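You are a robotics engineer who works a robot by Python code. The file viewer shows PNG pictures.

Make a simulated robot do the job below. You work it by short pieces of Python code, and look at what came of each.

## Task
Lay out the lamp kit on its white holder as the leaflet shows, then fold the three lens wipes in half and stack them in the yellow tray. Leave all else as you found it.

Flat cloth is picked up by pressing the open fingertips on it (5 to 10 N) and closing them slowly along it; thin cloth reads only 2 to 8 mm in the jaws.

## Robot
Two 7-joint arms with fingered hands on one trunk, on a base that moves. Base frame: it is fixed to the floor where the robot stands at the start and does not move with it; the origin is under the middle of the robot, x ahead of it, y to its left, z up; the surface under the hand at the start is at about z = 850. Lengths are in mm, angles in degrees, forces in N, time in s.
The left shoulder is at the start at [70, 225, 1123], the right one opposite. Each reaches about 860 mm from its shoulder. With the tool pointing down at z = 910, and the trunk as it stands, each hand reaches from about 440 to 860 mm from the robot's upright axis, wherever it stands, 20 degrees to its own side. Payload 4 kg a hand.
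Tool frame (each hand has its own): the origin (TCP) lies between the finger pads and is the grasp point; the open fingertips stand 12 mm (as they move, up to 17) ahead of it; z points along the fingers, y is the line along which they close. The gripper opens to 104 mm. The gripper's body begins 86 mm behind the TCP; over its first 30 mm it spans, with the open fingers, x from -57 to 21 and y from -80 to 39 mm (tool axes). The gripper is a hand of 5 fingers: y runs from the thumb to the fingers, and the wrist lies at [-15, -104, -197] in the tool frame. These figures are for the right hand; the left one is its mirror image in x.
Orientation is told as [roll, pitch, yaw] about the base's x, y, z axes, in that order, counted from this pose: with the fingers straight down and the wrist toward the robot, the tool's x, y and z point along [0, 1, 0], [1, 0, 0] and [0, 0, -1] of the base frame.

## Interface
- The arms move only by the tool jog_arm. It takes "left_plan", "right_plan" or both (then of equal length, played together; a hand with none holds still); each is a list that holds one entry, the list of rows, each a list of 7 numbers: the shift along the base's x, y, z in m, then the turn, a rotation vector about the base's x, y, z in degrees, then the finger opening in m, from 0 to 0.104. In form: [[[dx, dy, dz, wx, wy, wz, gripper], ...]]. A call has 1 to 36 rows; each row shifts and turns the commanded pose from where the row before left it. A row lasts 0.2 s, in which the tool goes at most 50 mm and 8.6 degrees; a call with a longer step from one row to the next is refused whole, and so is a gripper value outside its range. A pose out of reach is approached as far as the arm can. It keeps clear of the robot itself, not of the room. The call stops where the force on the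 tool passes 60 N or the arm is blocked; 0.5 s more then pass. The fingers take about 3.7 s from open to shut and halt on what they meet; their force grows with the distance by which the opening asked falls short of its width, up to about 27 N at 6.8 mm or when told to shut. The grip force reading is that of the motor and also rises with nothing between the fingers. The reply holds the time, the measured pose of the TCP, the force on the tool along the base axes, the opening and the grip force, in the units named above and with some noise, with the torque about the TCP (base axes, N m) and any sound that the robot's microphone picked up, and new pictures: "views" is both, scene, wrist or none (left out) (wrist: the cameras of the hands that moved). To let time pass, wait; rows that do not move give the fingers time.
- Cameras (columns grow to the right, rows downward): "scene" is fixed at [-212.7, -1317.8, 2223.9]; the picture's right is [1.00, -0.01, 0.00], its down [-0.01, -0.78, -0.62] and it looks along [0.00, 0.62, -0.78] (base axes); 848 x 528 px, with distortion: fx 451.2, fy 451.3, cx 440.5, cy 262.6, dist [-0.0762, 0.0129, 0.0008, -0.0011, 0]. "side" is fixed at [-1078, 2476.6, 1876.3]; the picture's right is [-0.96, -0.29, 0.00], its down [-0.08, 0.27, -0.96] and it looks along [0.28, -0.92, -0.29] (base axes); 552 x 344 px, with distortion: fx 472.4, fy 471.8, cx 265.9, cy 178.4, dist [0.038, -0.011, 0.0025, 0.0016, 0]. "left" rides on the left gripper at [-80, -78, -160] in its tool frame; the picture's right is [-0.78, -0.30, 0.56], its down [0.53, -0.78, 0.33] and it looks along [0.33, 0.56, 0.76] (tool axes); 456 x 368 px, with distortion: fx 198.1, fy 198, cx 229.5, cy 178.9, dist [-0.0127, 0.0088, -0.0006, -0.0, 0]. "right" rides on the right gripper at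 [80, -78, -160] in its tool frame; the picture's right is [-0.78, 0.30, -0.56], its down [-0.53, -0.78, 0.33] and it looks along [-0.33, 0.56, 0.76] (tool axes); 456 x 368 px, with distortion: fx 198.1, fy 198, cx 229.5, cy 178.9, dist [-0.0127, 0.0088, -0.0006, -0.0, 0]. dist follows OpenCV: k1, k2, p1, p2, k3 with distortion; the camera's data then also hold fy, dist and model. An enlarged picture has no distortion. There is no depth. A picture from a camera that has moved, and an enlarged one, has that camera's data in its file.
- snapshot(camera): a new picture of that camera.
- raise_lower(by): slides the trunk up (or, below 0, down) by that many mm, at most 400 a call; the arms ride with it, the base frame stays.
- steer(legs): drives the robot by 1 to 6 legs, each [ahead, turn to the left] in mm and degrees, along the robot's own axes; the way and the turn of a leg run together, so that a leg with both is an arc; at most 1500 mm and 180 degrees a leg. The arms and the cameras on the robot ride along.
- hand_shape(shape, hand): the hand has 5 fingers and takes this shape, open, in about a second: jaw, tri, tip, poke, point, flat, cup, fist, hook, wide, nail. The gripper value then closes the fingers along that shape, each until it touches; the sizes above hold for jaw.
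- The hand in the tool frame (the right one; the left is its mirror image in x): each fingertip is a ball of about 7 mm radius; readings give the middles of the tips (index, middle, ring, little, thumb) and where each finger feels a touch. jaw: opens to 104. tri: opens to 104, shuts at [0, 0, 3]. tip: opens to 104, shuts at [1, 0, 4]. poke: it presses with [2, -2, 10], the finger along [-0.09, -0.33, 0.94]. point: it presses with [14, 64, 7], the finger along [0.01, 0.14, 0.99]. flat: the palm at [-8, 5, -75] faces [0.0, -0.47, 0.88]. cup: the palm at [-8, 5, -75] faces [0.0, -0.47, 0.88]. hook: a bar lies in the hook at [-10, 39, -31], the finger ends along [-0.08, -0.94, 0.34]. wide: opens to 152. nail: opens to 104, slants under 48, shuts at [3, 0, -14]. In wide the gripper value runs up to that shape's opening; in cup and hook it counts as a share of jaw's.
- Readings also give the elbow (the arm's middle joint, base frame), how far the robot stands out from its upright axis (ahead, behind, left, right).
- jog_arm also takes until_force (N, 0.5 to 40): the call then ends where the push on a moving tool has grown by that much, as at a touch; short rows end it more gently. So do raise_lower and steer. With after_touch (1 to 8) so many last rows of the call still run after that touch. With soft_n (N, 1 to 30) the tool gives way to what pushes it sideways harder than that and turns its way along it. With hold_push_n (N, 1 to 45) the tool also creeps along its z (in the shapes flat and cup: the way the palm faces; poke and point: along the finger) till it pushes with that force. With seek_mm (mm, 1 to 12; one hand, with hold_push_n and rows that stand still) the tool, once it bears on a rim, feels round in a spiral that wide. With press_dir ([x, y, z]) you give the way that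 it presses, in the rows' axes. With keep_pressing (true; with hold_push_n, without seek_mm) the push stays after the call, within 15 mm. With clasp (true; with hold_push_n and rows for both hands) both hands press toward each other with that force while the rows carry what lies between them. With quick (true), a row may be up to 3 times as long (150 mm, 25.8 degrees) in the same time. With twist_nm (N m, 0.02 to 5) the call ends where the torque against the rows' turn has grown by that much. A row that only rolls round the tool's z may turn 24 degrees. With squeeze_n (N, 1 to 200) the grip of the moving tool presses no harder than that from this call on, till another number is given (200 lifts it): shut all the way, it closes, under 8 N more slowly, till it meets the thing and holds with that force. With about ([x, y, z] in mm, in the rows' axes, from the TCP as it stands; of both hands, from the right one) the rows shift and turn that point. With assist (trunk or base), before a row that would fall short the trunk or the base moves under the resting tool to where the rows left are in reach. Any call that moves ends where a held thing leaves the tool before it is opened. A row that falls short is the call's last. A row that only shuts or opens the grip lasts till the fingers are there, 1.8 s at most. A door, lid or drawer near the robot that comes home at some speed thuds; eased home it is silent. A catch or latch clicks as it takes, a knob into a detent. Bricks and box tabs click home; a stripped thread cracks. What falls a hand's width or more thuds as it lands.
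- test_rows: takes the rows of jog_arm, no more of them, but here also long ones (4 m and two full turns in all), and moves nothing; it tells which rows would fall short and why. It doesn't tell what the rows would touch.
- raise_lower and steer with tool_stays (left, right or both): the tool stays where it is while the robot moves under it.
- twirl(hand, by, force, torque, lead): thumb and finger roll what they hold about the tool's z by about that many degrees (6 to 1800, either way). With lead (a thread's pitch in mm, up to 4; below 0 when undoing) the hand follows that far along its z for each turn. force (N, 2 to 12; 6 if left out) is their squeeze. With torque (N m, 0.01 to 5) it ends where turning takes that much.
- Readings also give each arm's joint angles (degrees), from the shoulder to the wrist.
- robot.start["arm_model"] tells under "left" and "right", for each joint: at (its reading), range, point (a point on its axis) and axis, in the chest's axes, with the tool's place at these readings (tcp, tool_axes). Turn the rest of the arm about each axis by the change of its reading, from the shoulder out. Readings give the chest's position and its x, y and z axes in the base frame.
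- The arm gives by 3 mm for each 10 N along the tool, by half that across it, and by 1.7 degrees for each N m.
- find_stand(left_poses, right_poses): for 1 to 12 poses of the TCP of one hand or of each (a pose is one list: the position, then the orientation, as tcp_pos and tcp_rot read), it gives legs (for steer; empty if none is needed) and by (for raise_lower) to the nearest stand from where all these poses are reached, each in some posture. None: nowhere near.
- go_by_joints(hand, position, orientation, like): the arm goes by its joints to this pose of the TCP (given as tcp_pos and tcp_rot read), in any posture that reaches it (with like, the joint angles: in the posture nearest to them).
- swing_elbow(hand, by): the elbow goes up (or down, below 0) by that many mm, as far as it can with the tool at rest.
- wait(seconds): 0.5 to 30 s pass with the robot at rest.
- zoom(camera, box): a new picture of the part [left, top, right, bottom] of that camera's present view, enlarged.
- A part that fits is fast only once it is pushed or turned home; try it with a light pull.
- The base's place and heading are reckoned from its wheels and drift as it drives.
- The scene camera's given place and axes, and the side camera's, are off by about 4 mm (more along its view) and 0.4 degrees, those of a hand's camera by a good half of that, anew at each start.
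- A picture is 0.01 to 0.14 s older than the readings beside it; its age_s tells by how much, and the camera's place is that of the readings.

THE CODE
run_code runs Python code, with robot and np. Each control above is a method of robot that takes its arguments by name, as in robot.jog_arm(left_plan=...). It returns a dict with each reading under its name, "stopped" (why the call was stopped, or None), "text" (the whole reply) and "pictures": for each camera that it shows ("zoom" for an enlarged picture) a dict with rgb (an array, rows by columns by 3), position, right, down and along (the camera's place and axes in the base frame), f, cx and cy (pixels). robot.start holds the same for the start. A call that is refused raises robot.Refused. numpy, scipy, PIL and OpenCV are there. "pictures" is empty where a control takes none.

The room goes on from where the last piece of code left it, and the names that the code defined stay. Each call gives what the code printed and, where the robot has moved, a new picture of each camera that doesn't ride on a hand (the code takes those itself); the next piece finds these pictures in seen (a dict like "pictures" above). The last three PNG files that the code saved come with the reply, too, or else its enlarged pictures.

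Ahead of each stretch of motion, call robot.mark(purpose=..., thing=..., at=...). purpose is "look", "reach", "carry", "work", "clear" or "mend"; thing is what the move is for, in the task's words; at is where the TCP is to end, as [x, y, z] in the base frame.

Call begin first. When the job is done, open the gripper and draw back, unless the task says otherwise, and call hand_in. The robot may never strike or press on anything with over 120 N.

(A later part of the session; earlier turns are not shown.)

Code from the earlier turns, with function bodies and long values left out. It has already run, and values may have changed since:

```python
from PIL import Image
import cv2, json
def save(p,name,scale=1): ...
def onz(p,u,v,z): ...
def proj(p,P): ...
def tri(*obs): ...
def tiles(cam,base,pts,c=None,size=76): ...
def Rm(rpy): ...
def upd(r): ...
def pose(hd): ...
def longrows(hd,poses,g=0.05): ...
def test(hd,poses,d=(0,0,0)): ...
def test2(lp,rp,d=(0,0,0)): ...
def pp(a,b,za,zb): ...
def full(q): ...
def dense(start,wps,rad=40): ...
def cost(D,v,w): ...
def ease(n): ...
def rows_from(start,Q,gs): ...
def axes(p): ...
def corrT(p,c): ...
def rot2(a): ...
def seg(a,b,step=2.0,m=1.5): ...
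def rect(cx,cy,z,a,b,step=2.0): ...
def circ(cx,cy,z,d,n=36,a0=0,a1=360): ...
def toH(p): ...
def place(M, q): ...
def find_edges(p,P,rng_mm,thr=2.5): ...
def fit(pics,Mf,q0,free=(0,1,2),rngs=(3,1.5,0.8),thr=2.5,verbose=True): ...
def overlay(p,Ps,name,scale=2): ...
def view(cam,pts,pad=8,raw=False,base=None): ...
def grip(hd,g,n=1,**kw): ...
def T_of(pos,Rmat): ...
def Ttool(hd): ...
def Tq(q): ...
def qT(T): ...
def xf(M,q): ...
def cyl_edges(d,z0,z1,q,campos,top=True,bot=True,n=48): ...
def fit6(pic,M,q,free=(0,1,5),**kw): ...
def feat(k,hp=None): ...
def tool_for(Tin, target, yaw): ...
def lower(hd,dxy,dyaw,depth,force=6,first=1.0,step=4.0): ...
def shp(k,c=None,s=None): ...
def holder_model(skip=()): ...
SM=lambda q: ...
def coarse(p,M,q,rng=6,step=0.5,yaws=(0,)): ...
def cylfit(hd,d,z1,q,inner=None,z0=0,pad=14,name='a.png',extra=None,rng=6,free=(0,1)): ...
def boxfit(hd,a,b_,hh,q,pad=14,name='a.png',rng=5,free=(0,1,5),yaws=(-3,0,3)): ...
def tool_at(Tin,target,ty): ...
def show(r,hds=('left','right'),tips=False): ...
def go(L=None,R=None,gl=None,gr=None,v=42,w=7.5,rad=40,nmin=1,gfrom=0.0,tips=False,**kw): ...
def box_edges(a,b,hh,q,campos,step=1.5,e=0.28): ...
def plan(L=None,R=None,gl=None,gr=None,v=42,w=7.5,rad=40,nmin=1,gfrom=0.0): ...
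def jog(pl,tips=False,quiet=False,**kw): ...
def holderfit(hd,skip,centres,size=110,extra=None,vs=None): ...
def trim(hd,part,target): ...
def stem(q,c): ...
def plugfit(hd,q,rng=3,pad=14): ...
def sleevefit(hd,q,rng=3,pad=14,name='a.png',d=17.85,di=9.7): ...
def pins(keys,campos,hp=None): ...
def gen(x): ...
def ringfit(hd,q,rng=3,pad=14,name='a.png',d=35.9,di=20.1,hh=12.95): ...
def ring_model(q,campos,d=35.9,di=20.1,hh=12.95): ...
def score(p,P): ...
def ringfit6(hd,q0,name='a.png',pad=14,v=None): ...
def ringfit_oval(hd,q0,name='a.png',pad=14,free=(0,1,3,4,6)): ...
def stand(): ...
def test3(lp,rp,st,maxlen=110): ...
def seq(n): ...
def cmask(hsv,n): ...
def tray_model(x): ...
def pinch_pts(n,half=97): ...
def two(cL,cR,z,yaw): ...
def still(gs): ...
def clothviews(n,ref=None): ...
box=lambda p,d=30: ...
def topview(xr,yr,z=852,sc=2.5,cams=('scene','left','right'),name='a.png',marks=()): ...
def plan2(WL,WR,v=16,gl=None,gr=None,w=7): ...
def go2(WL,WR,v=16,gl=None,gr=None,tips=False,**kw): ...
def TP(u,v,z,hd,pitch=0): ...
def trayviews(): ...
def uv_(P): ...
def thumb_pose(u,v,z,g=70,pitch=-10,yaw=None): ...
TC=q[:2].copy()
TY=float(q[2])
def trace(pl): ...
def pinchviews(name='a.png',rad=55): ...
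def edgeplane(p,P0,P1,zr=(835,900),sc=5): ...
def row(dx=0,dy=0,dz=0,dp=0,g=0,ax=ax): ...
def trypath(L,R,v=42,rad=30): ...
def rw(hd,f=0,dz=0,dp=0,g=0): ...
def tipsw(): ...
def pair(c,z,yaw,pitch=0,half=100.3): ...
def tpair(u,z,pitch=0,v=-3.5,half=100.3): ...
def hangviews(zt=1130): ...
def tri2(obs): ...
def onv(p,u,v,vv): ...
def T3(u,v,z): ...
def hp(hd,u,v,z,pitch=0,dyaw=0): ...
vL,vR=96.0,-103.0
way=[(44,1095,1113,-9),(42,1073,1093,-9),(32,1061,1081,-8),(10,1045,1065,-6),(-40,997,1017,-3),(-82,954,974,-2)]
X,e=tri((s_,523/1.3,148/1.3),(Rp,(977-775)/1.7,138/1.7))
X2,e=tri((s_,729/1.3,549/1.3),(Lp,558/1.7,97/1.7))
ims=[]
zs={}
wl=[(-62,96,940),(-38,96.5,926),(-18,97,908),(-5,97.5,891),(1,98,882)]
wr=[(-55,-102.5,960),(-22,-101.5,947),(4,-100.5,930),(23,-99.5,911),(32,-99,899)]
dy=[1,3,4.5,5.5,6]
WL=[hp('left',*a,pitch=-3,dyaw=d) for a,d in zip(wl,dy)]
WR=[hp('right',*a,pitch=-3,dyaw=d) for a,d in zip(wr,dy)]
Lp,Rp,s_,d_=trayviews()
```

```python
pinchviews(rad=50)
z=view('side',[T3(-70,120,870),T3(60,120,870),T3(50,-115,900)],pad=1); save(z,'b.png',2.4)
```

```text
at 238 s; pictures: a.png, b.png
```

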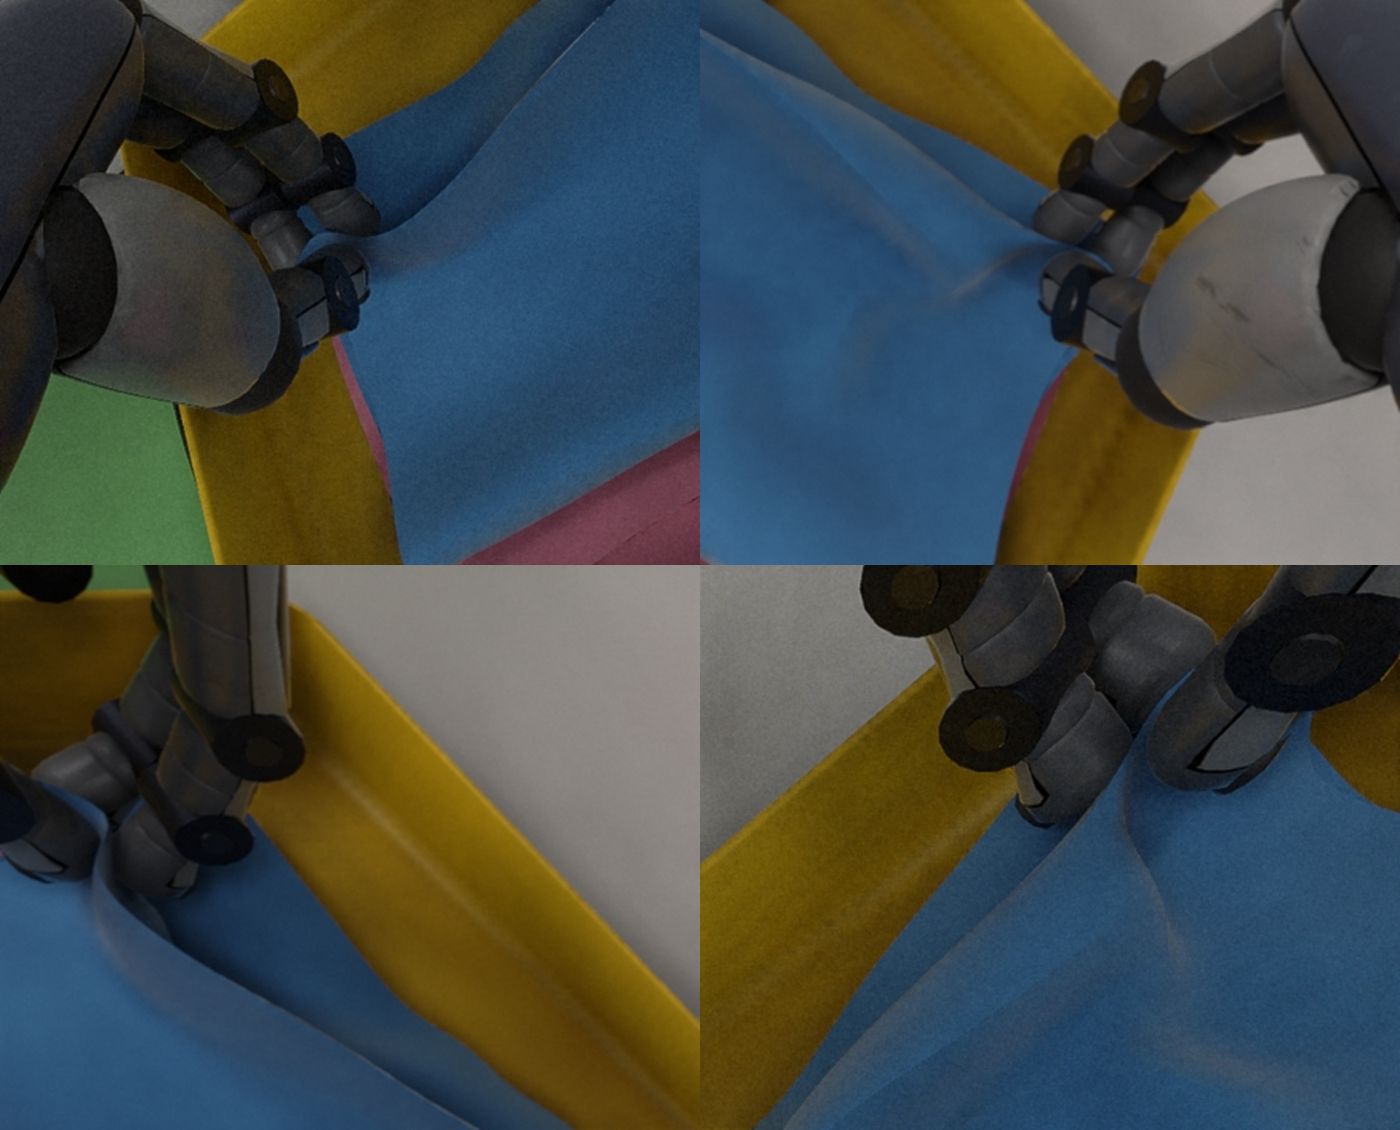

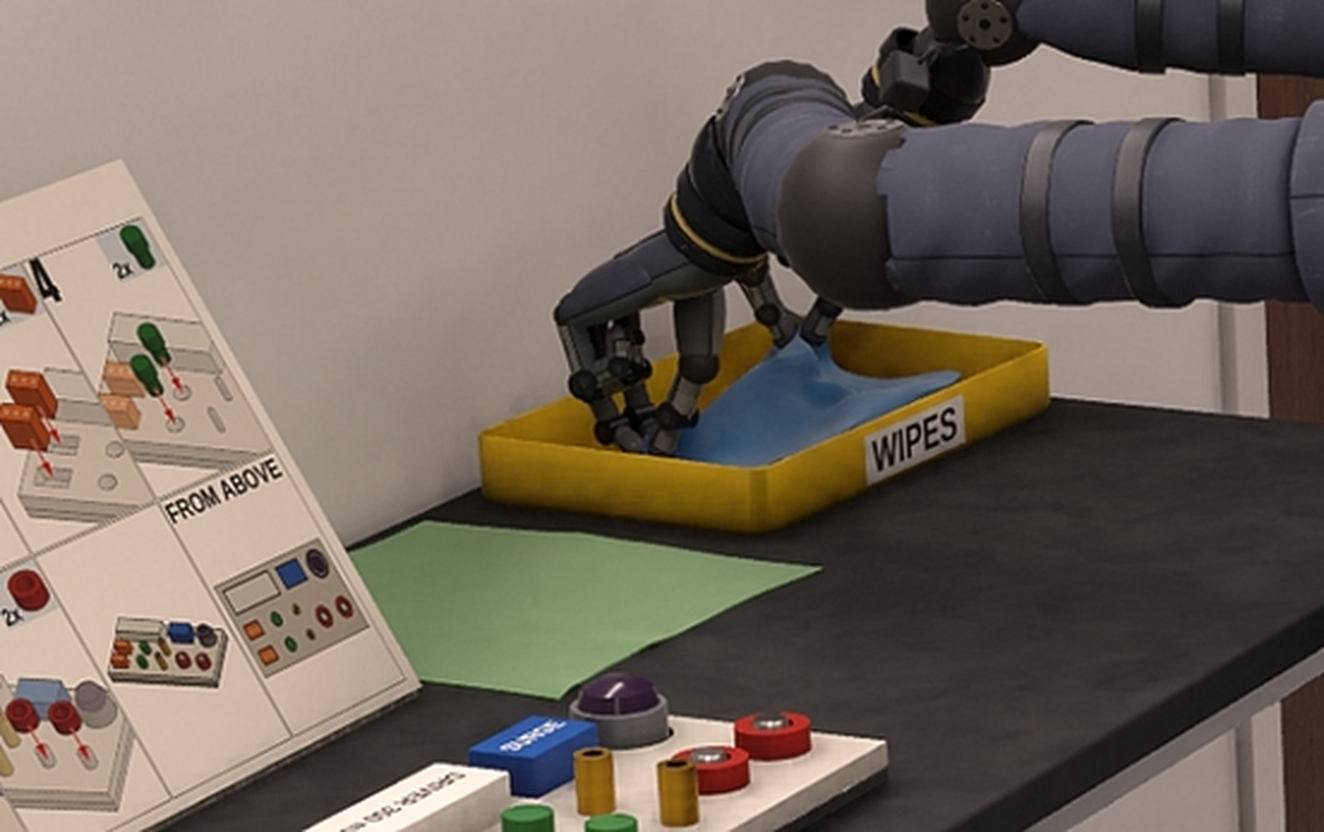

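```python
WL=[hp('left',14,98,889,pitch=-22,dyaw=5)]; WR=[hp('right',38,-99,900,pitch=-16,dyaw=5)]
robot.mark(purpose='work',thing='blue lens wipe',at=[float(x) for x in WL[-1][:3]])
pl=plan2(WL,WR,10,None,None,w=6)
for k in pl: pl[k][0].append([0,0,0,0,0,0,0.024])
t=robot.test_rows(**pl)['text']; print(t[:200]); assert 'fall short' not in t
r=jog(pl,tips=True)
Lp,Rp,s_,d_=trayviews(); pinchviews('c.png',rad=55)
```

```text
every row is in reach
left fingertips at the last pose, as now bent (base frame): [[809.0, -770.0, 889.0], [811.0, -753.0, 890.0], [779.0, -730.0, 948.0], [778.0, -718.0, 953.0], [799.0, -761.0, 887.0
t 240.4 stopped: 
  left [802.4, -760.3, 888.6] [-0.1, -21.9, -10.4] F [0.6, 0.6, -1.2] gap 23.1 gf 0.0
    tips [[-8.9, 18.5, 3.9], [9.0, 19.3, 4.3], [25.3, -6.7, -54.9], [37.0, -8.2, -63.5], [-0.4, -19.6, 3.4]]
  right [806.5, -958.9, 900.2] [-0.3, -15.9, 9.0] F [0.0, 0.0, -0.1] gap 25.2 gf 0.1
    tips [[9.4, 18.7, 3.2], [-9.1, 19.5, 4.5], [-24.0, -7.7, -56.3], [-37.8, -6.9, -61.6], [-0.4, -19.8, 3.0]]
at 240 s; pictures: scene, side, a.png, b.png, c.png
```

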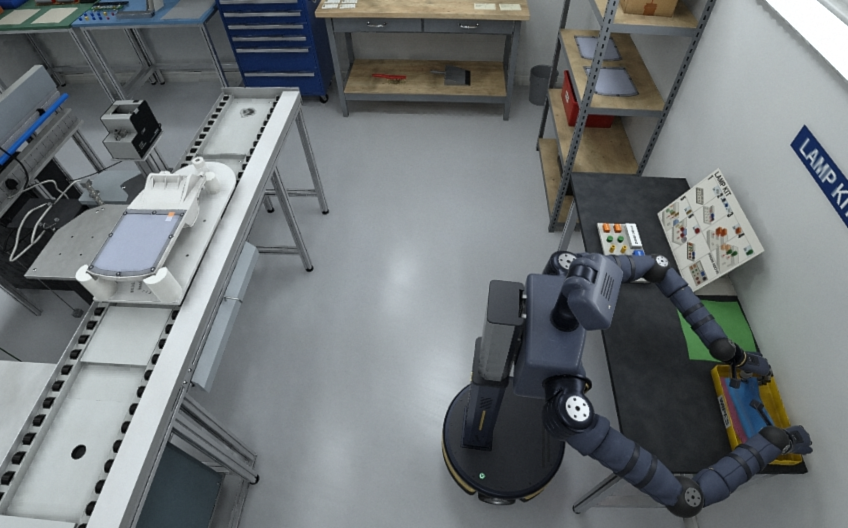

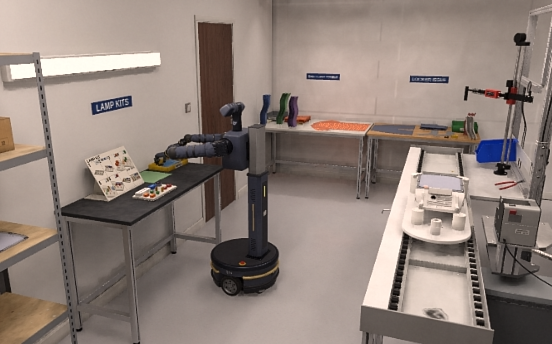

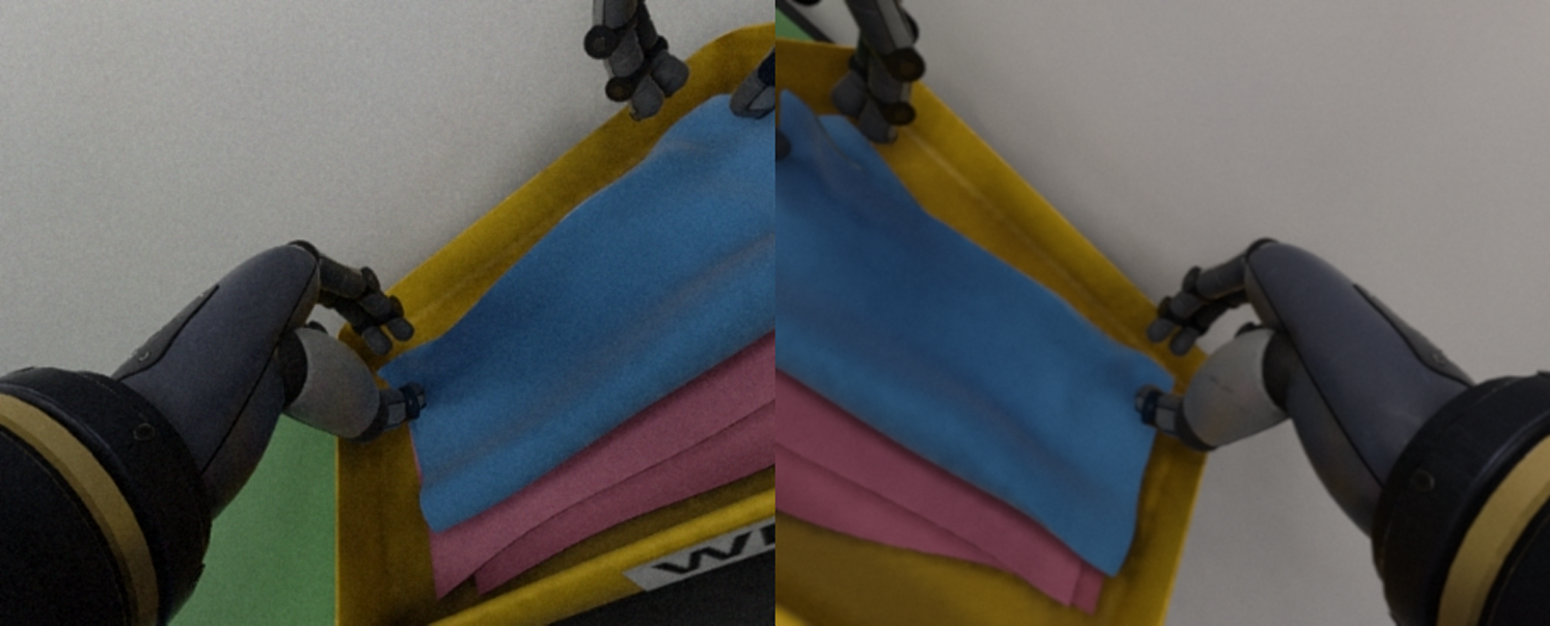

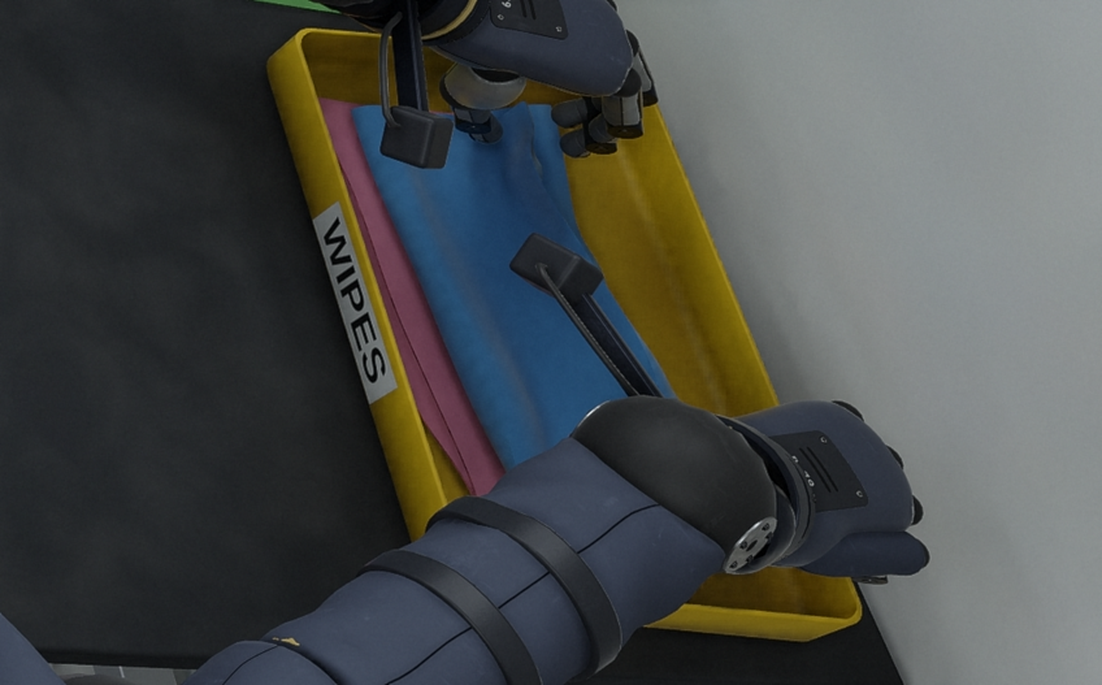

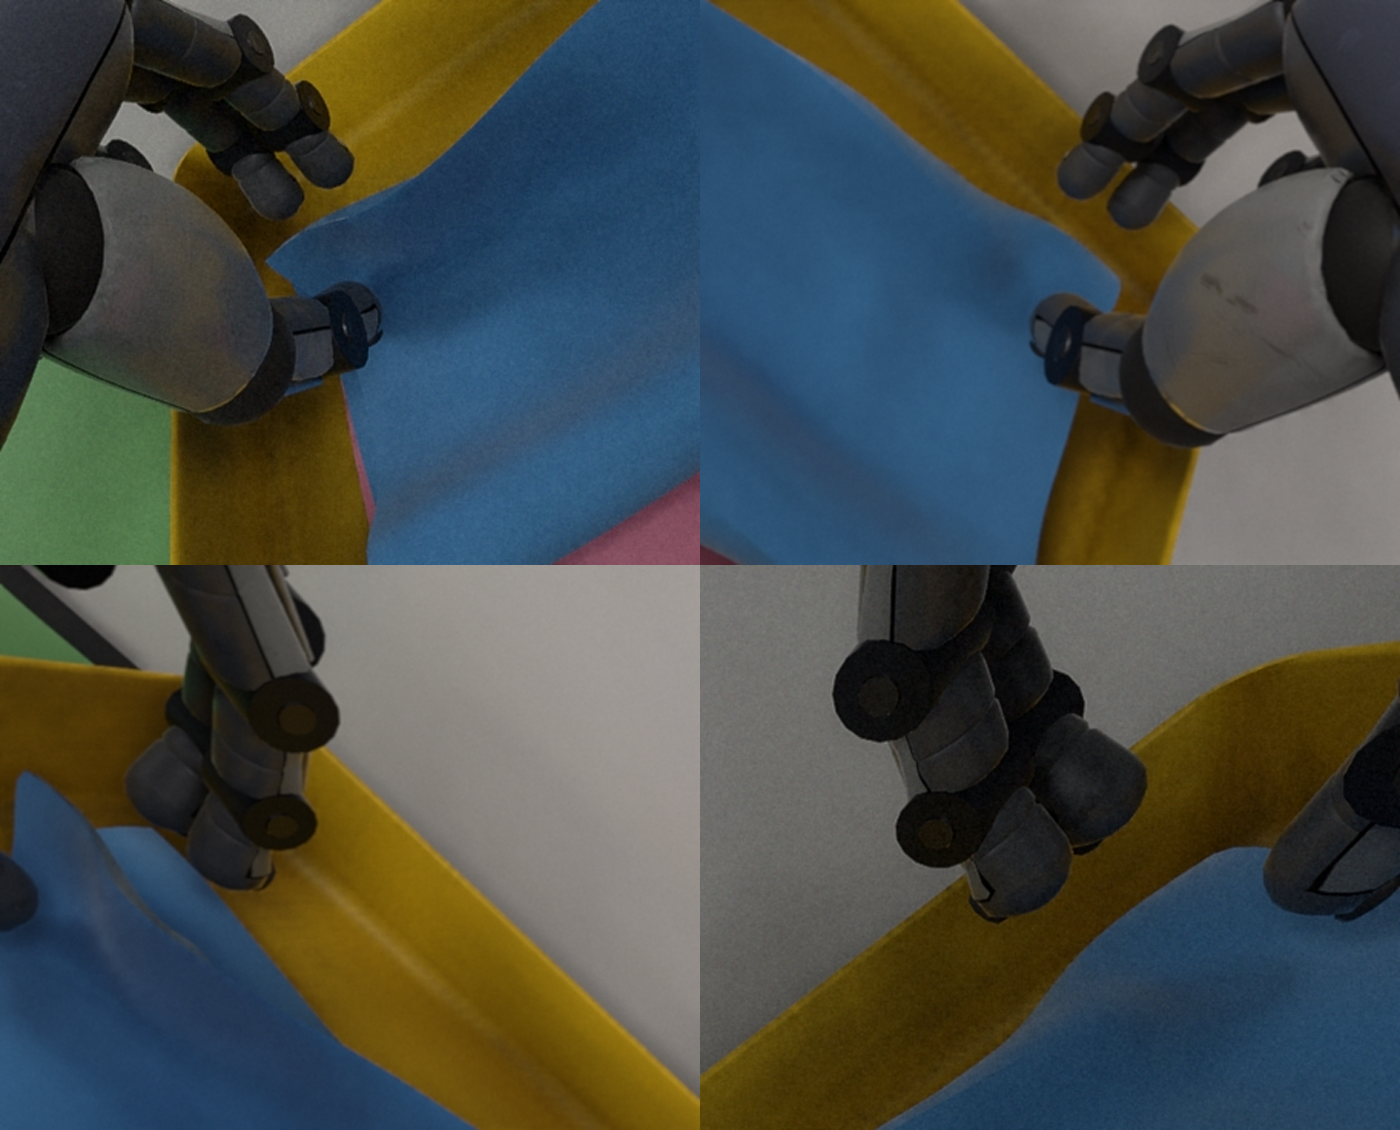

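```python
a=view('scene',[T3(0,130,870),T3(60,130,870),T3(0,40,870),T3(60,40,870)],pad=1)
b=view('right',[T3(0,130,870),T3(60,130,870),T3(0,40,870),T3(60,40,870)],pad=1)
c=view('side',[T3(0,130,870),T3(60,130,870),T3(0,40,870),T3(60,40,870)],pad=1)
for n_,p_,k_ in(('a.png',a,1.6),('b.png',b,2.2),('c.png',c,2.4)):
    Image.fromarray(cv2.resize(np.clip(p_['rgb']*1.5,0,255).astype(np.uint8),None,fx=k_,fy=k_,interpolation=cv2.INTER_CUBIC)).save(n_)
```

```text
at 240 s; pictures: a.png, b.png, c.png
```

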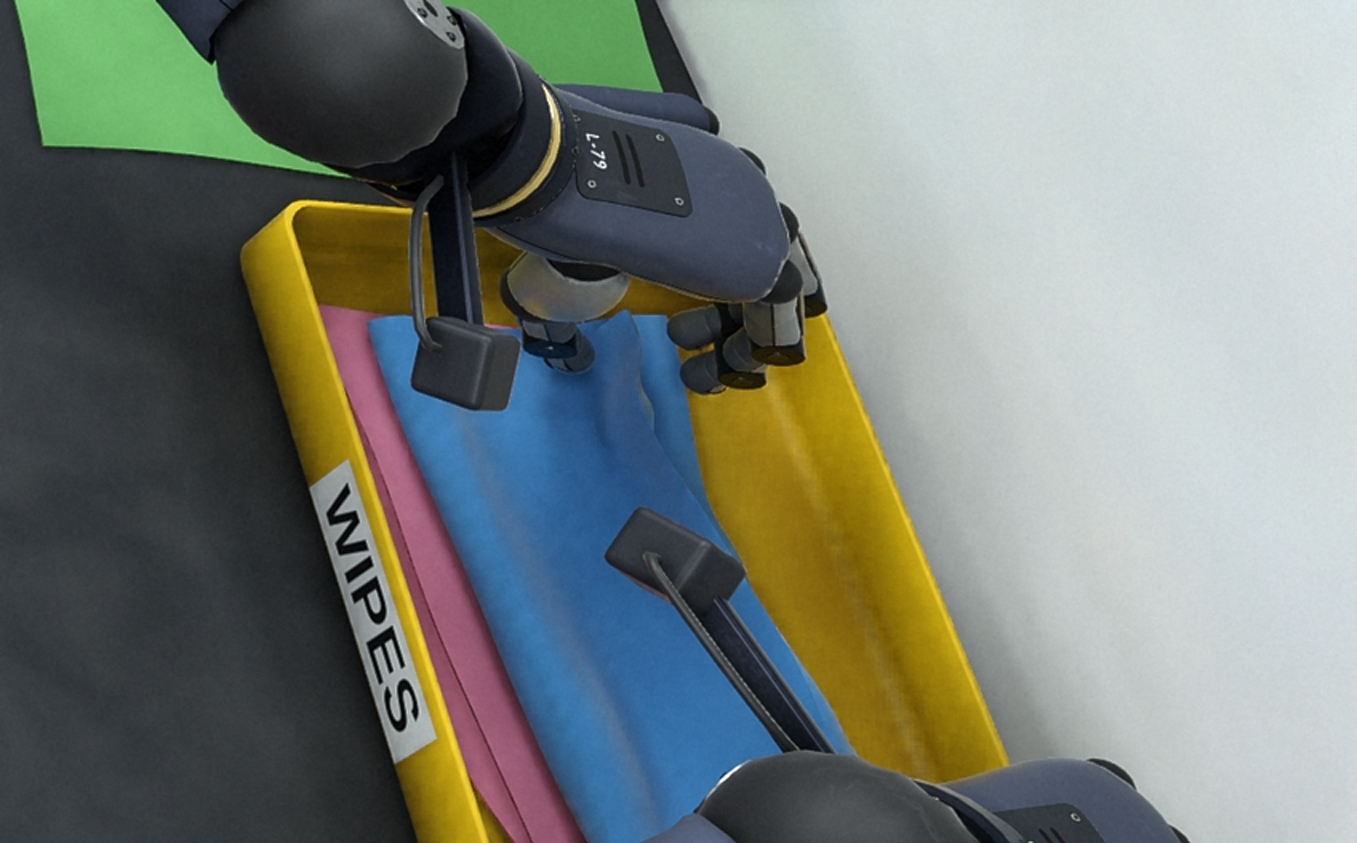

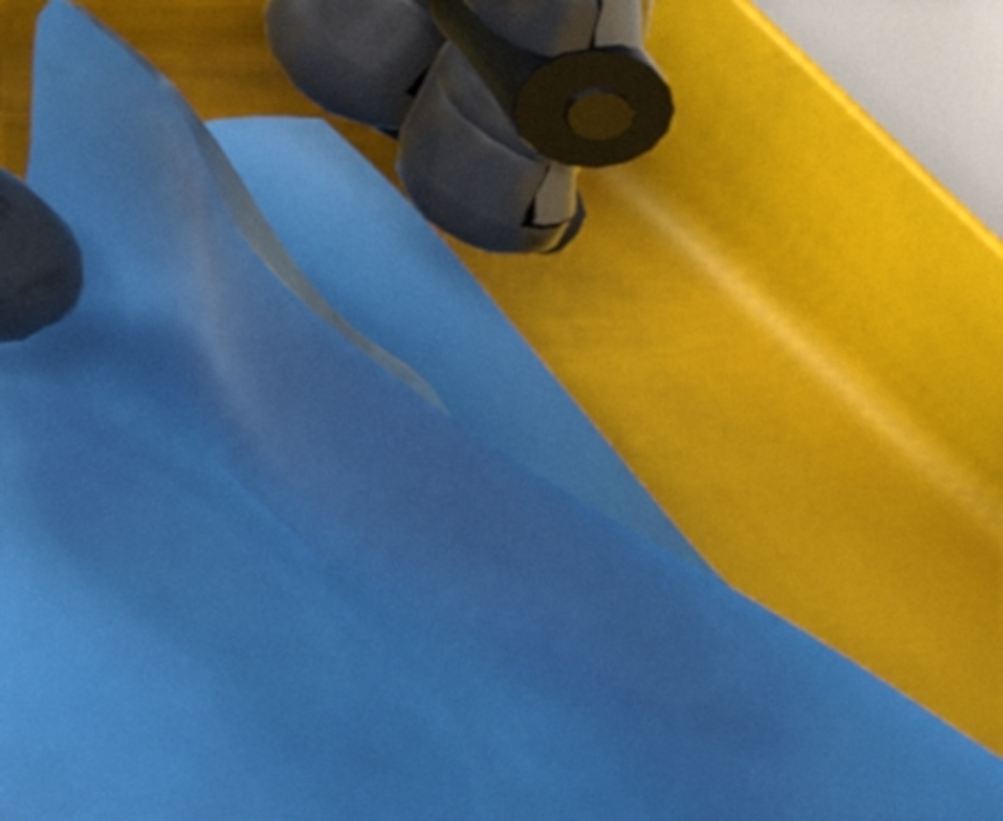

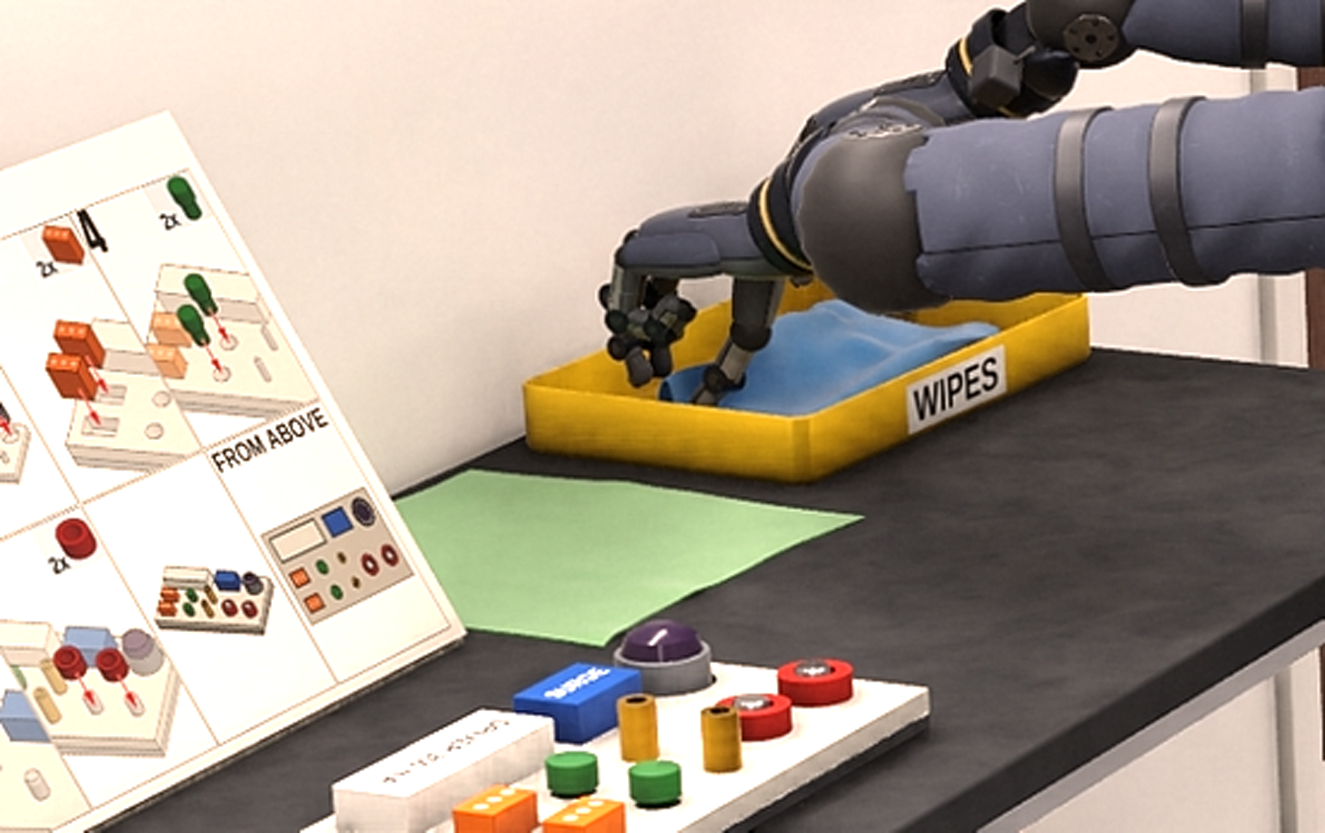

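```python
X,e=tri((a,627/1.6,311/1.6),(c,672/2.4,372/2.4),(Rp,(786-775)/1.7,89/1.7),(Lp,380/1.7,369/1.7)); print('crest',np.round(uv_(X),1),round(X[2],1),e)
for z_ in(856,862): print('bottom corner',z_,np.round(uv_(onz(b,325/2.2,118/2.2,z_)),1),np.round(uv_(onz(a,671/1.6,315/1.6,z_)),1))
for z_ in(864,870): print('hem foot',z_,np.round(uv_(onz(b,447/2.2,415/2.2,z_)),1),np.round(uv_(onz(a,653/1.6,425/1.6,z_)),1))
X,e=tri((a,369/1.6,319/1.6),(Lp,432/1.7,530/1.7)); print('fold left',np.round(uv_(X),1),round(X[2],1),e)
b2=view('left',[T3(10,135,870),T3(55,135,870),T3(10,80,870),T3(55,80,880)],pad=1)
Image.fromarray(cv2.resize(np.clip(b2['rgb']*2.0,0,255).astype(np.uint8),None,fx=2.2,fy=2.2,interpolation=cv2.INTER_CUBIC)).save('a.png')
c2=view('side',[T3(20,120,875)],pad=1); u_,v_=proj(c2,T3(25,120,880)[None])[0].astype(int)
Image.fromarray(cv2.resize(np.clip(c2['rgb'][v_-35:v_+30,u_-45:u_+55]*1.9,0,255).astype(np.uint8),None,fx=10,fy=10,interpolation=cv2.INTER_CUBIC)).save('b.png')
```

```text
crest [ 14.3 109. ] 894.5 [0.8, 0.7, 1.2, 1.5]
bottom corner 856 [ 57.1 135.5] [ 59.  128.8]
bottom corner 862 [ 51.8 129.1] [ 54.6 125.8]
hem foot 864 [29.9 84.8] [31.1 79.6]
hem foot 870 [25.3 80. ] [26.8 76.8]
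fold left [-63.1 111.1] 867.2 [0.1, 0.1]
at 240 s; pictures: a.png, b.png
```

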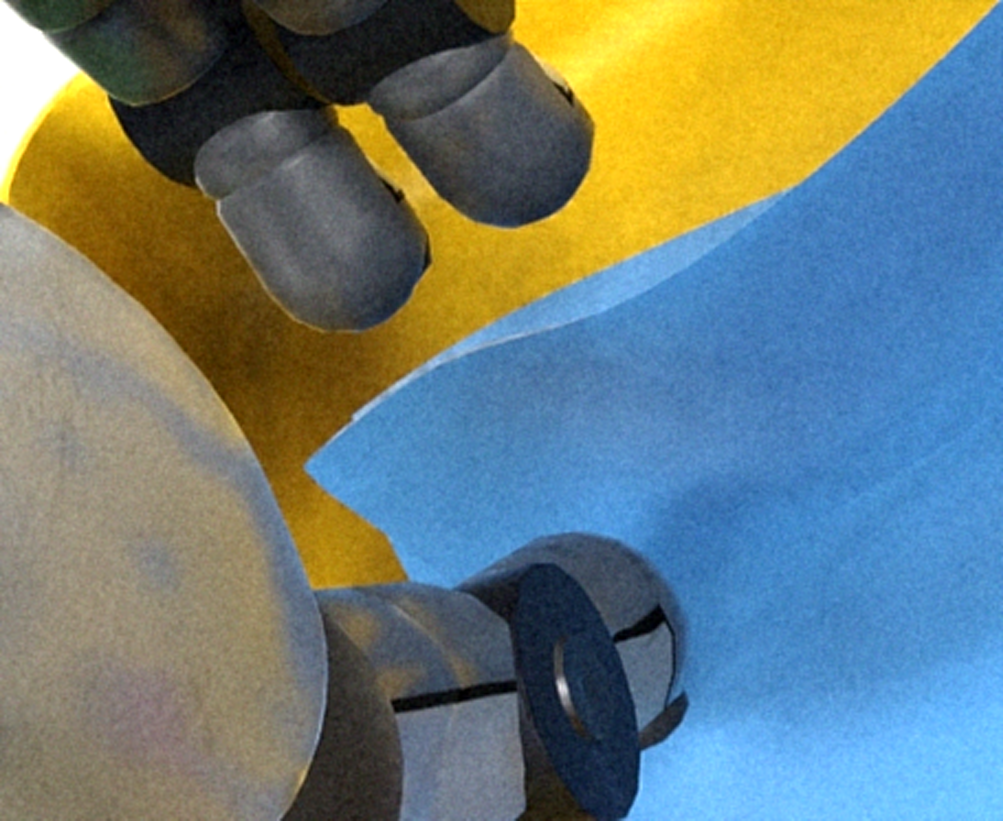

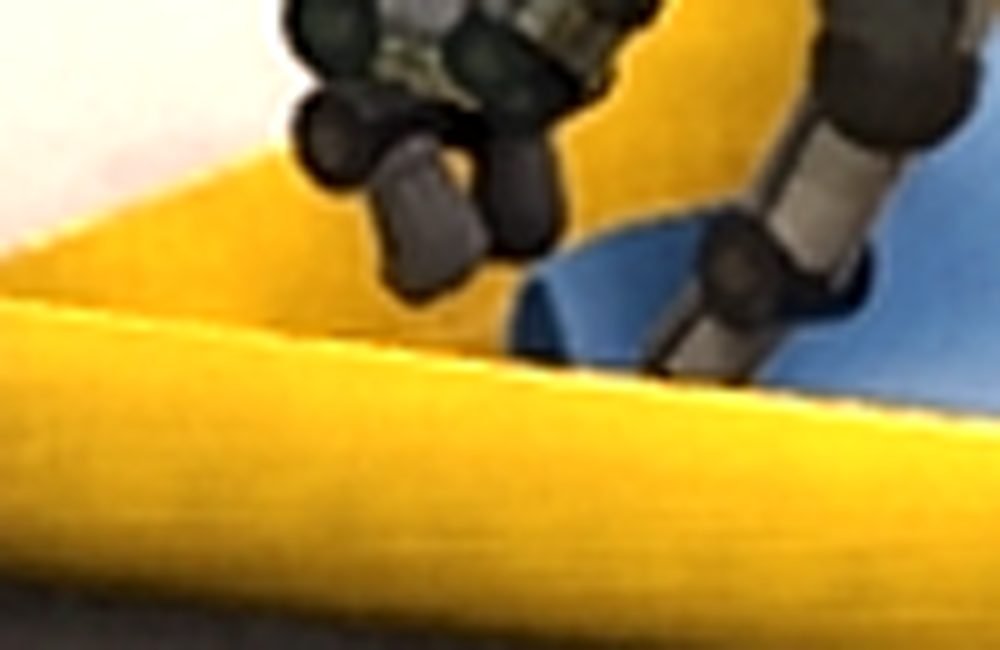

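```python
ref=[T3(20,-135,885),T3(75,-135,885),T3(20,-60,885),T3(75,-60,895)]
pa=view('right',ref,pad=1); pb=view('left',ref,pad=1); pc=view('side',ref,pad=1)
Image.fromarray(np.concatenate([cv2.resize(np.clip(p_['rgb']*1.7,0,255).astype(np.uint8),None,fx=1.6,fy=1.6,interpolation=cv2.INTER_CUBIC) for p_ in(pa,pb)],1)).save('a.png')
u_,v_=proj(pc,T3(45,-110,890)[None])[0].astype(int)
Image.fromarray(cv2.resize(np.clip(pc['rgb'][v_-35:v_+30,u_-45:u_+55]*1.9,0,255).astype(np.uint8),None,fx=10,fy=10,interpolation=cv2.INTER_CUBIC)).save('b.png')
for p_ in(pa,pb): print(np.round(proj(p_,np.array([T3(60.7,-118.5,885)]))*1.6))
```

```text
[[521. 328.]]
[[483. 190.]]
at 240 s; pictures: a.png, b.png
```

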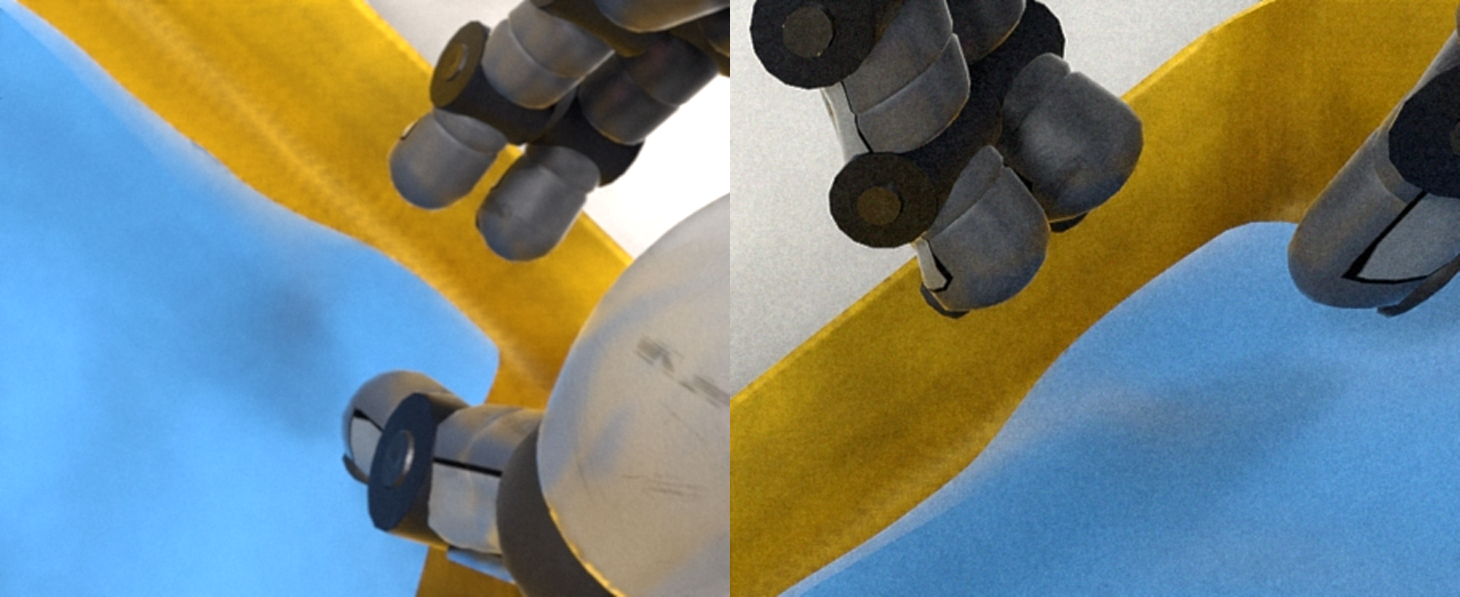

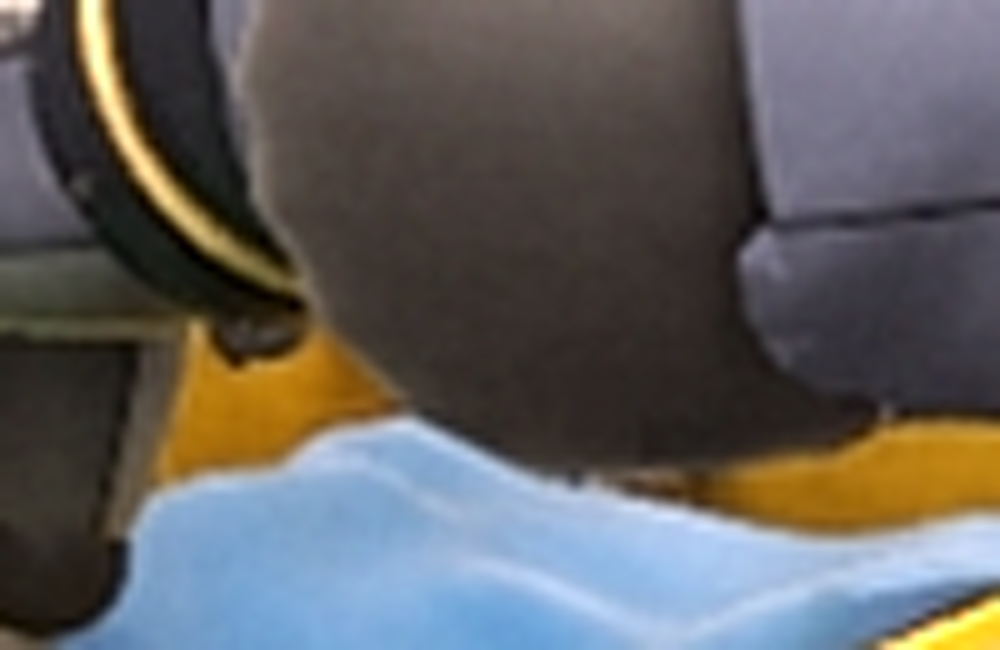

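```python
robot.mark(purpose='mend',thing='blue lens wipe',at=[float(x) for x in T3(28,102,884)])
r=jog({'left_plan':[[row(dz=-1.5,g=12),row(g=0)]]},tips=True,squeeze_n=12)
pinchviews('a.png',rad=50)
```

```text
t 242.5 stopped: 
  left [802.6, -760.3, 887.4] [0.0, -21.9, -10.4] F [1.0, 1.0, -1.2] gap 0.0 gf 11.6
    tips [[-10.4, 4.9, 4.7], [6.1, 6.3, 5.6], [25.4, -6.7, -59.9], [36.3, -7.2, -66.5], [0.5, -5.5, 4.4]]
at 242 s; pictures: scene, side, a.png
```

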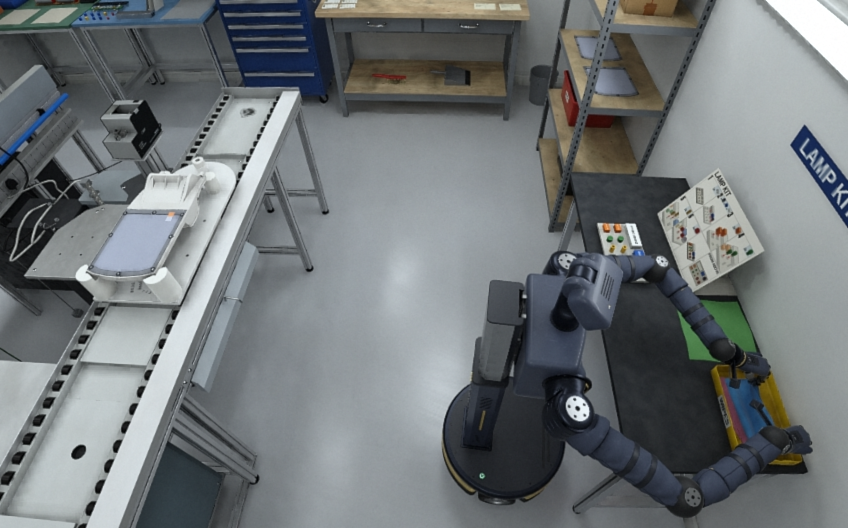

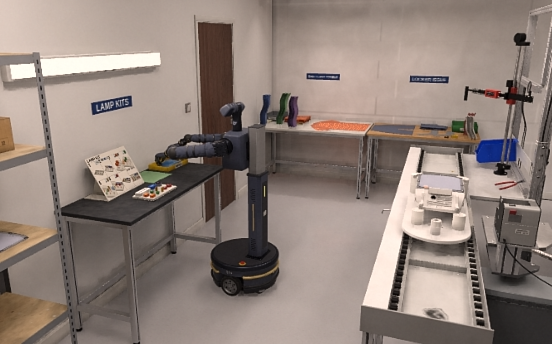

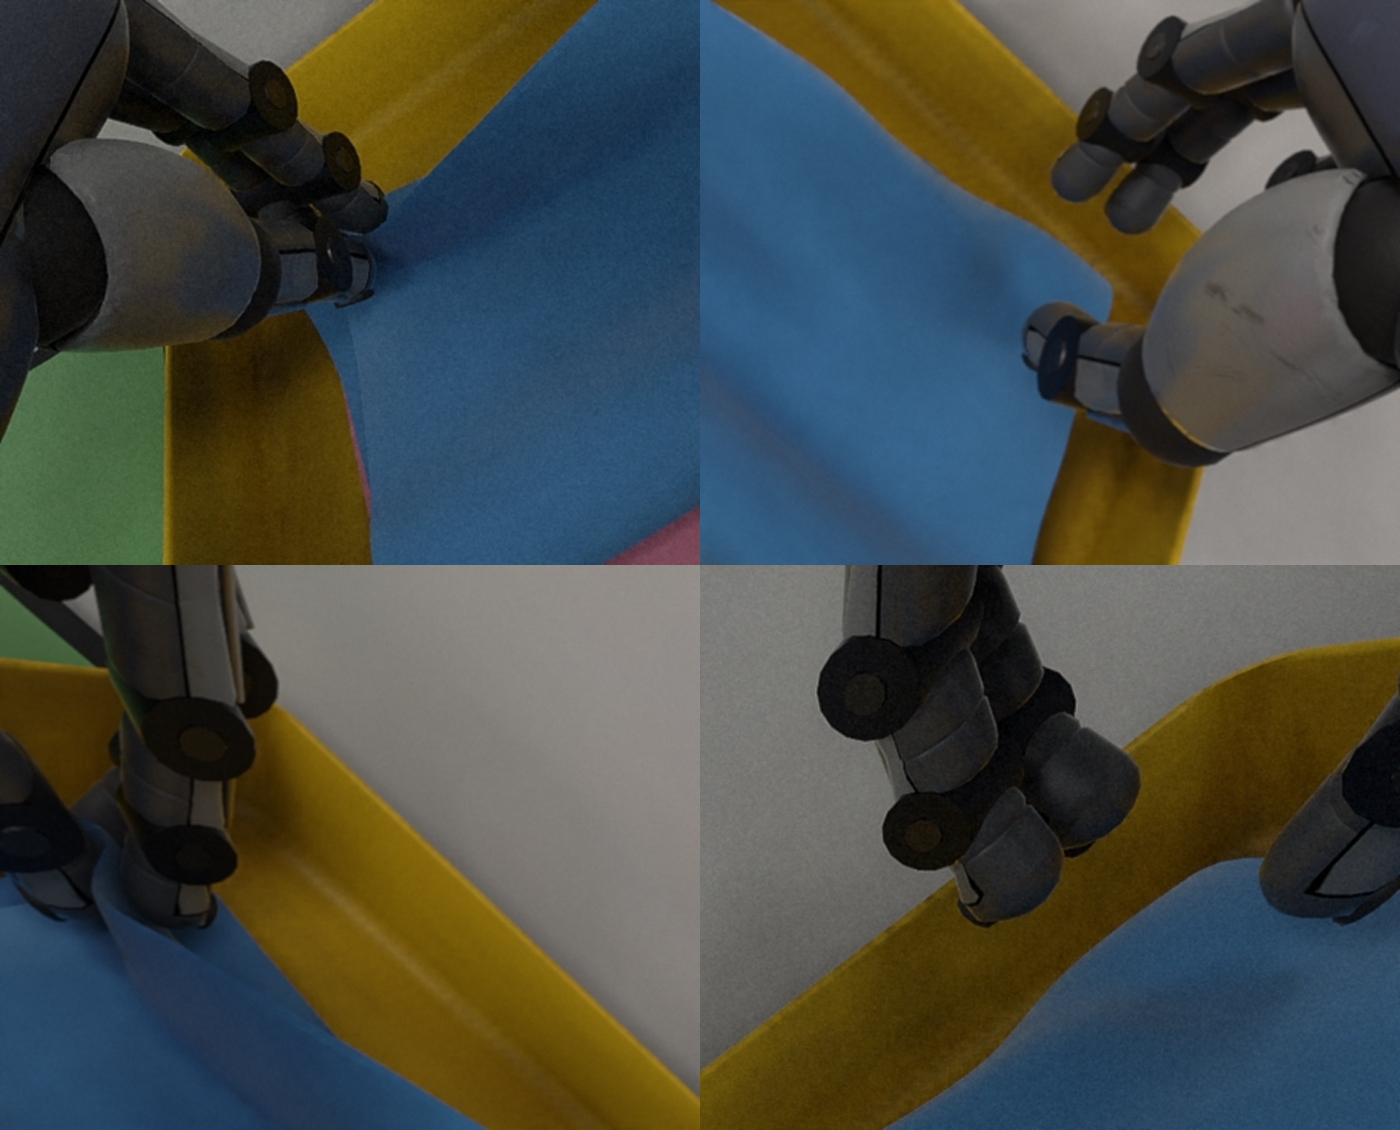

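```python
wl=[(26,100,895),(43,102,895),(44,103,888),(37,103,884),(30,103,883)]
L=[hp('left',*a_,pitch=-22,dyaw=5) for a_ in wl]
r=go(L=L,v=9,rad=5,tips=True)
pinchviews('a.png',rad=50)
a=view('scene',[T3(0,130,870),T3(60,130,870),T3(0,40,870),T3(60,40,870)],pad=1)
Image.fromarray(cv2.resize(np.clip(a['rgb']*1.5,0,255).astype(np.uint8),None,fx=1.6,fy=1.6,interpolation=cv2.INTER_CUBIC)).save('b.png')
```

```text
t 244.4 stopped: 
  left [819.3, -756.7, 883.5] [-0.1, -21.9, -10.4] F [0.2, 1.7, -0.6] gap 0.0 gf 11.9
    tips [[-10.4, 4.9, 4.7], [6.1, 6.3, 5.6], [25.5, -5.4, -64.9], [37.0, -6.4, -71.2], [0.5, -5.5, 4.4]]
    elbows [493.0, -450.0, 1076.0] [370.0, -1118.0, 1060.0]
at 245 s; pictures: scene, side, a.png, b.png
```

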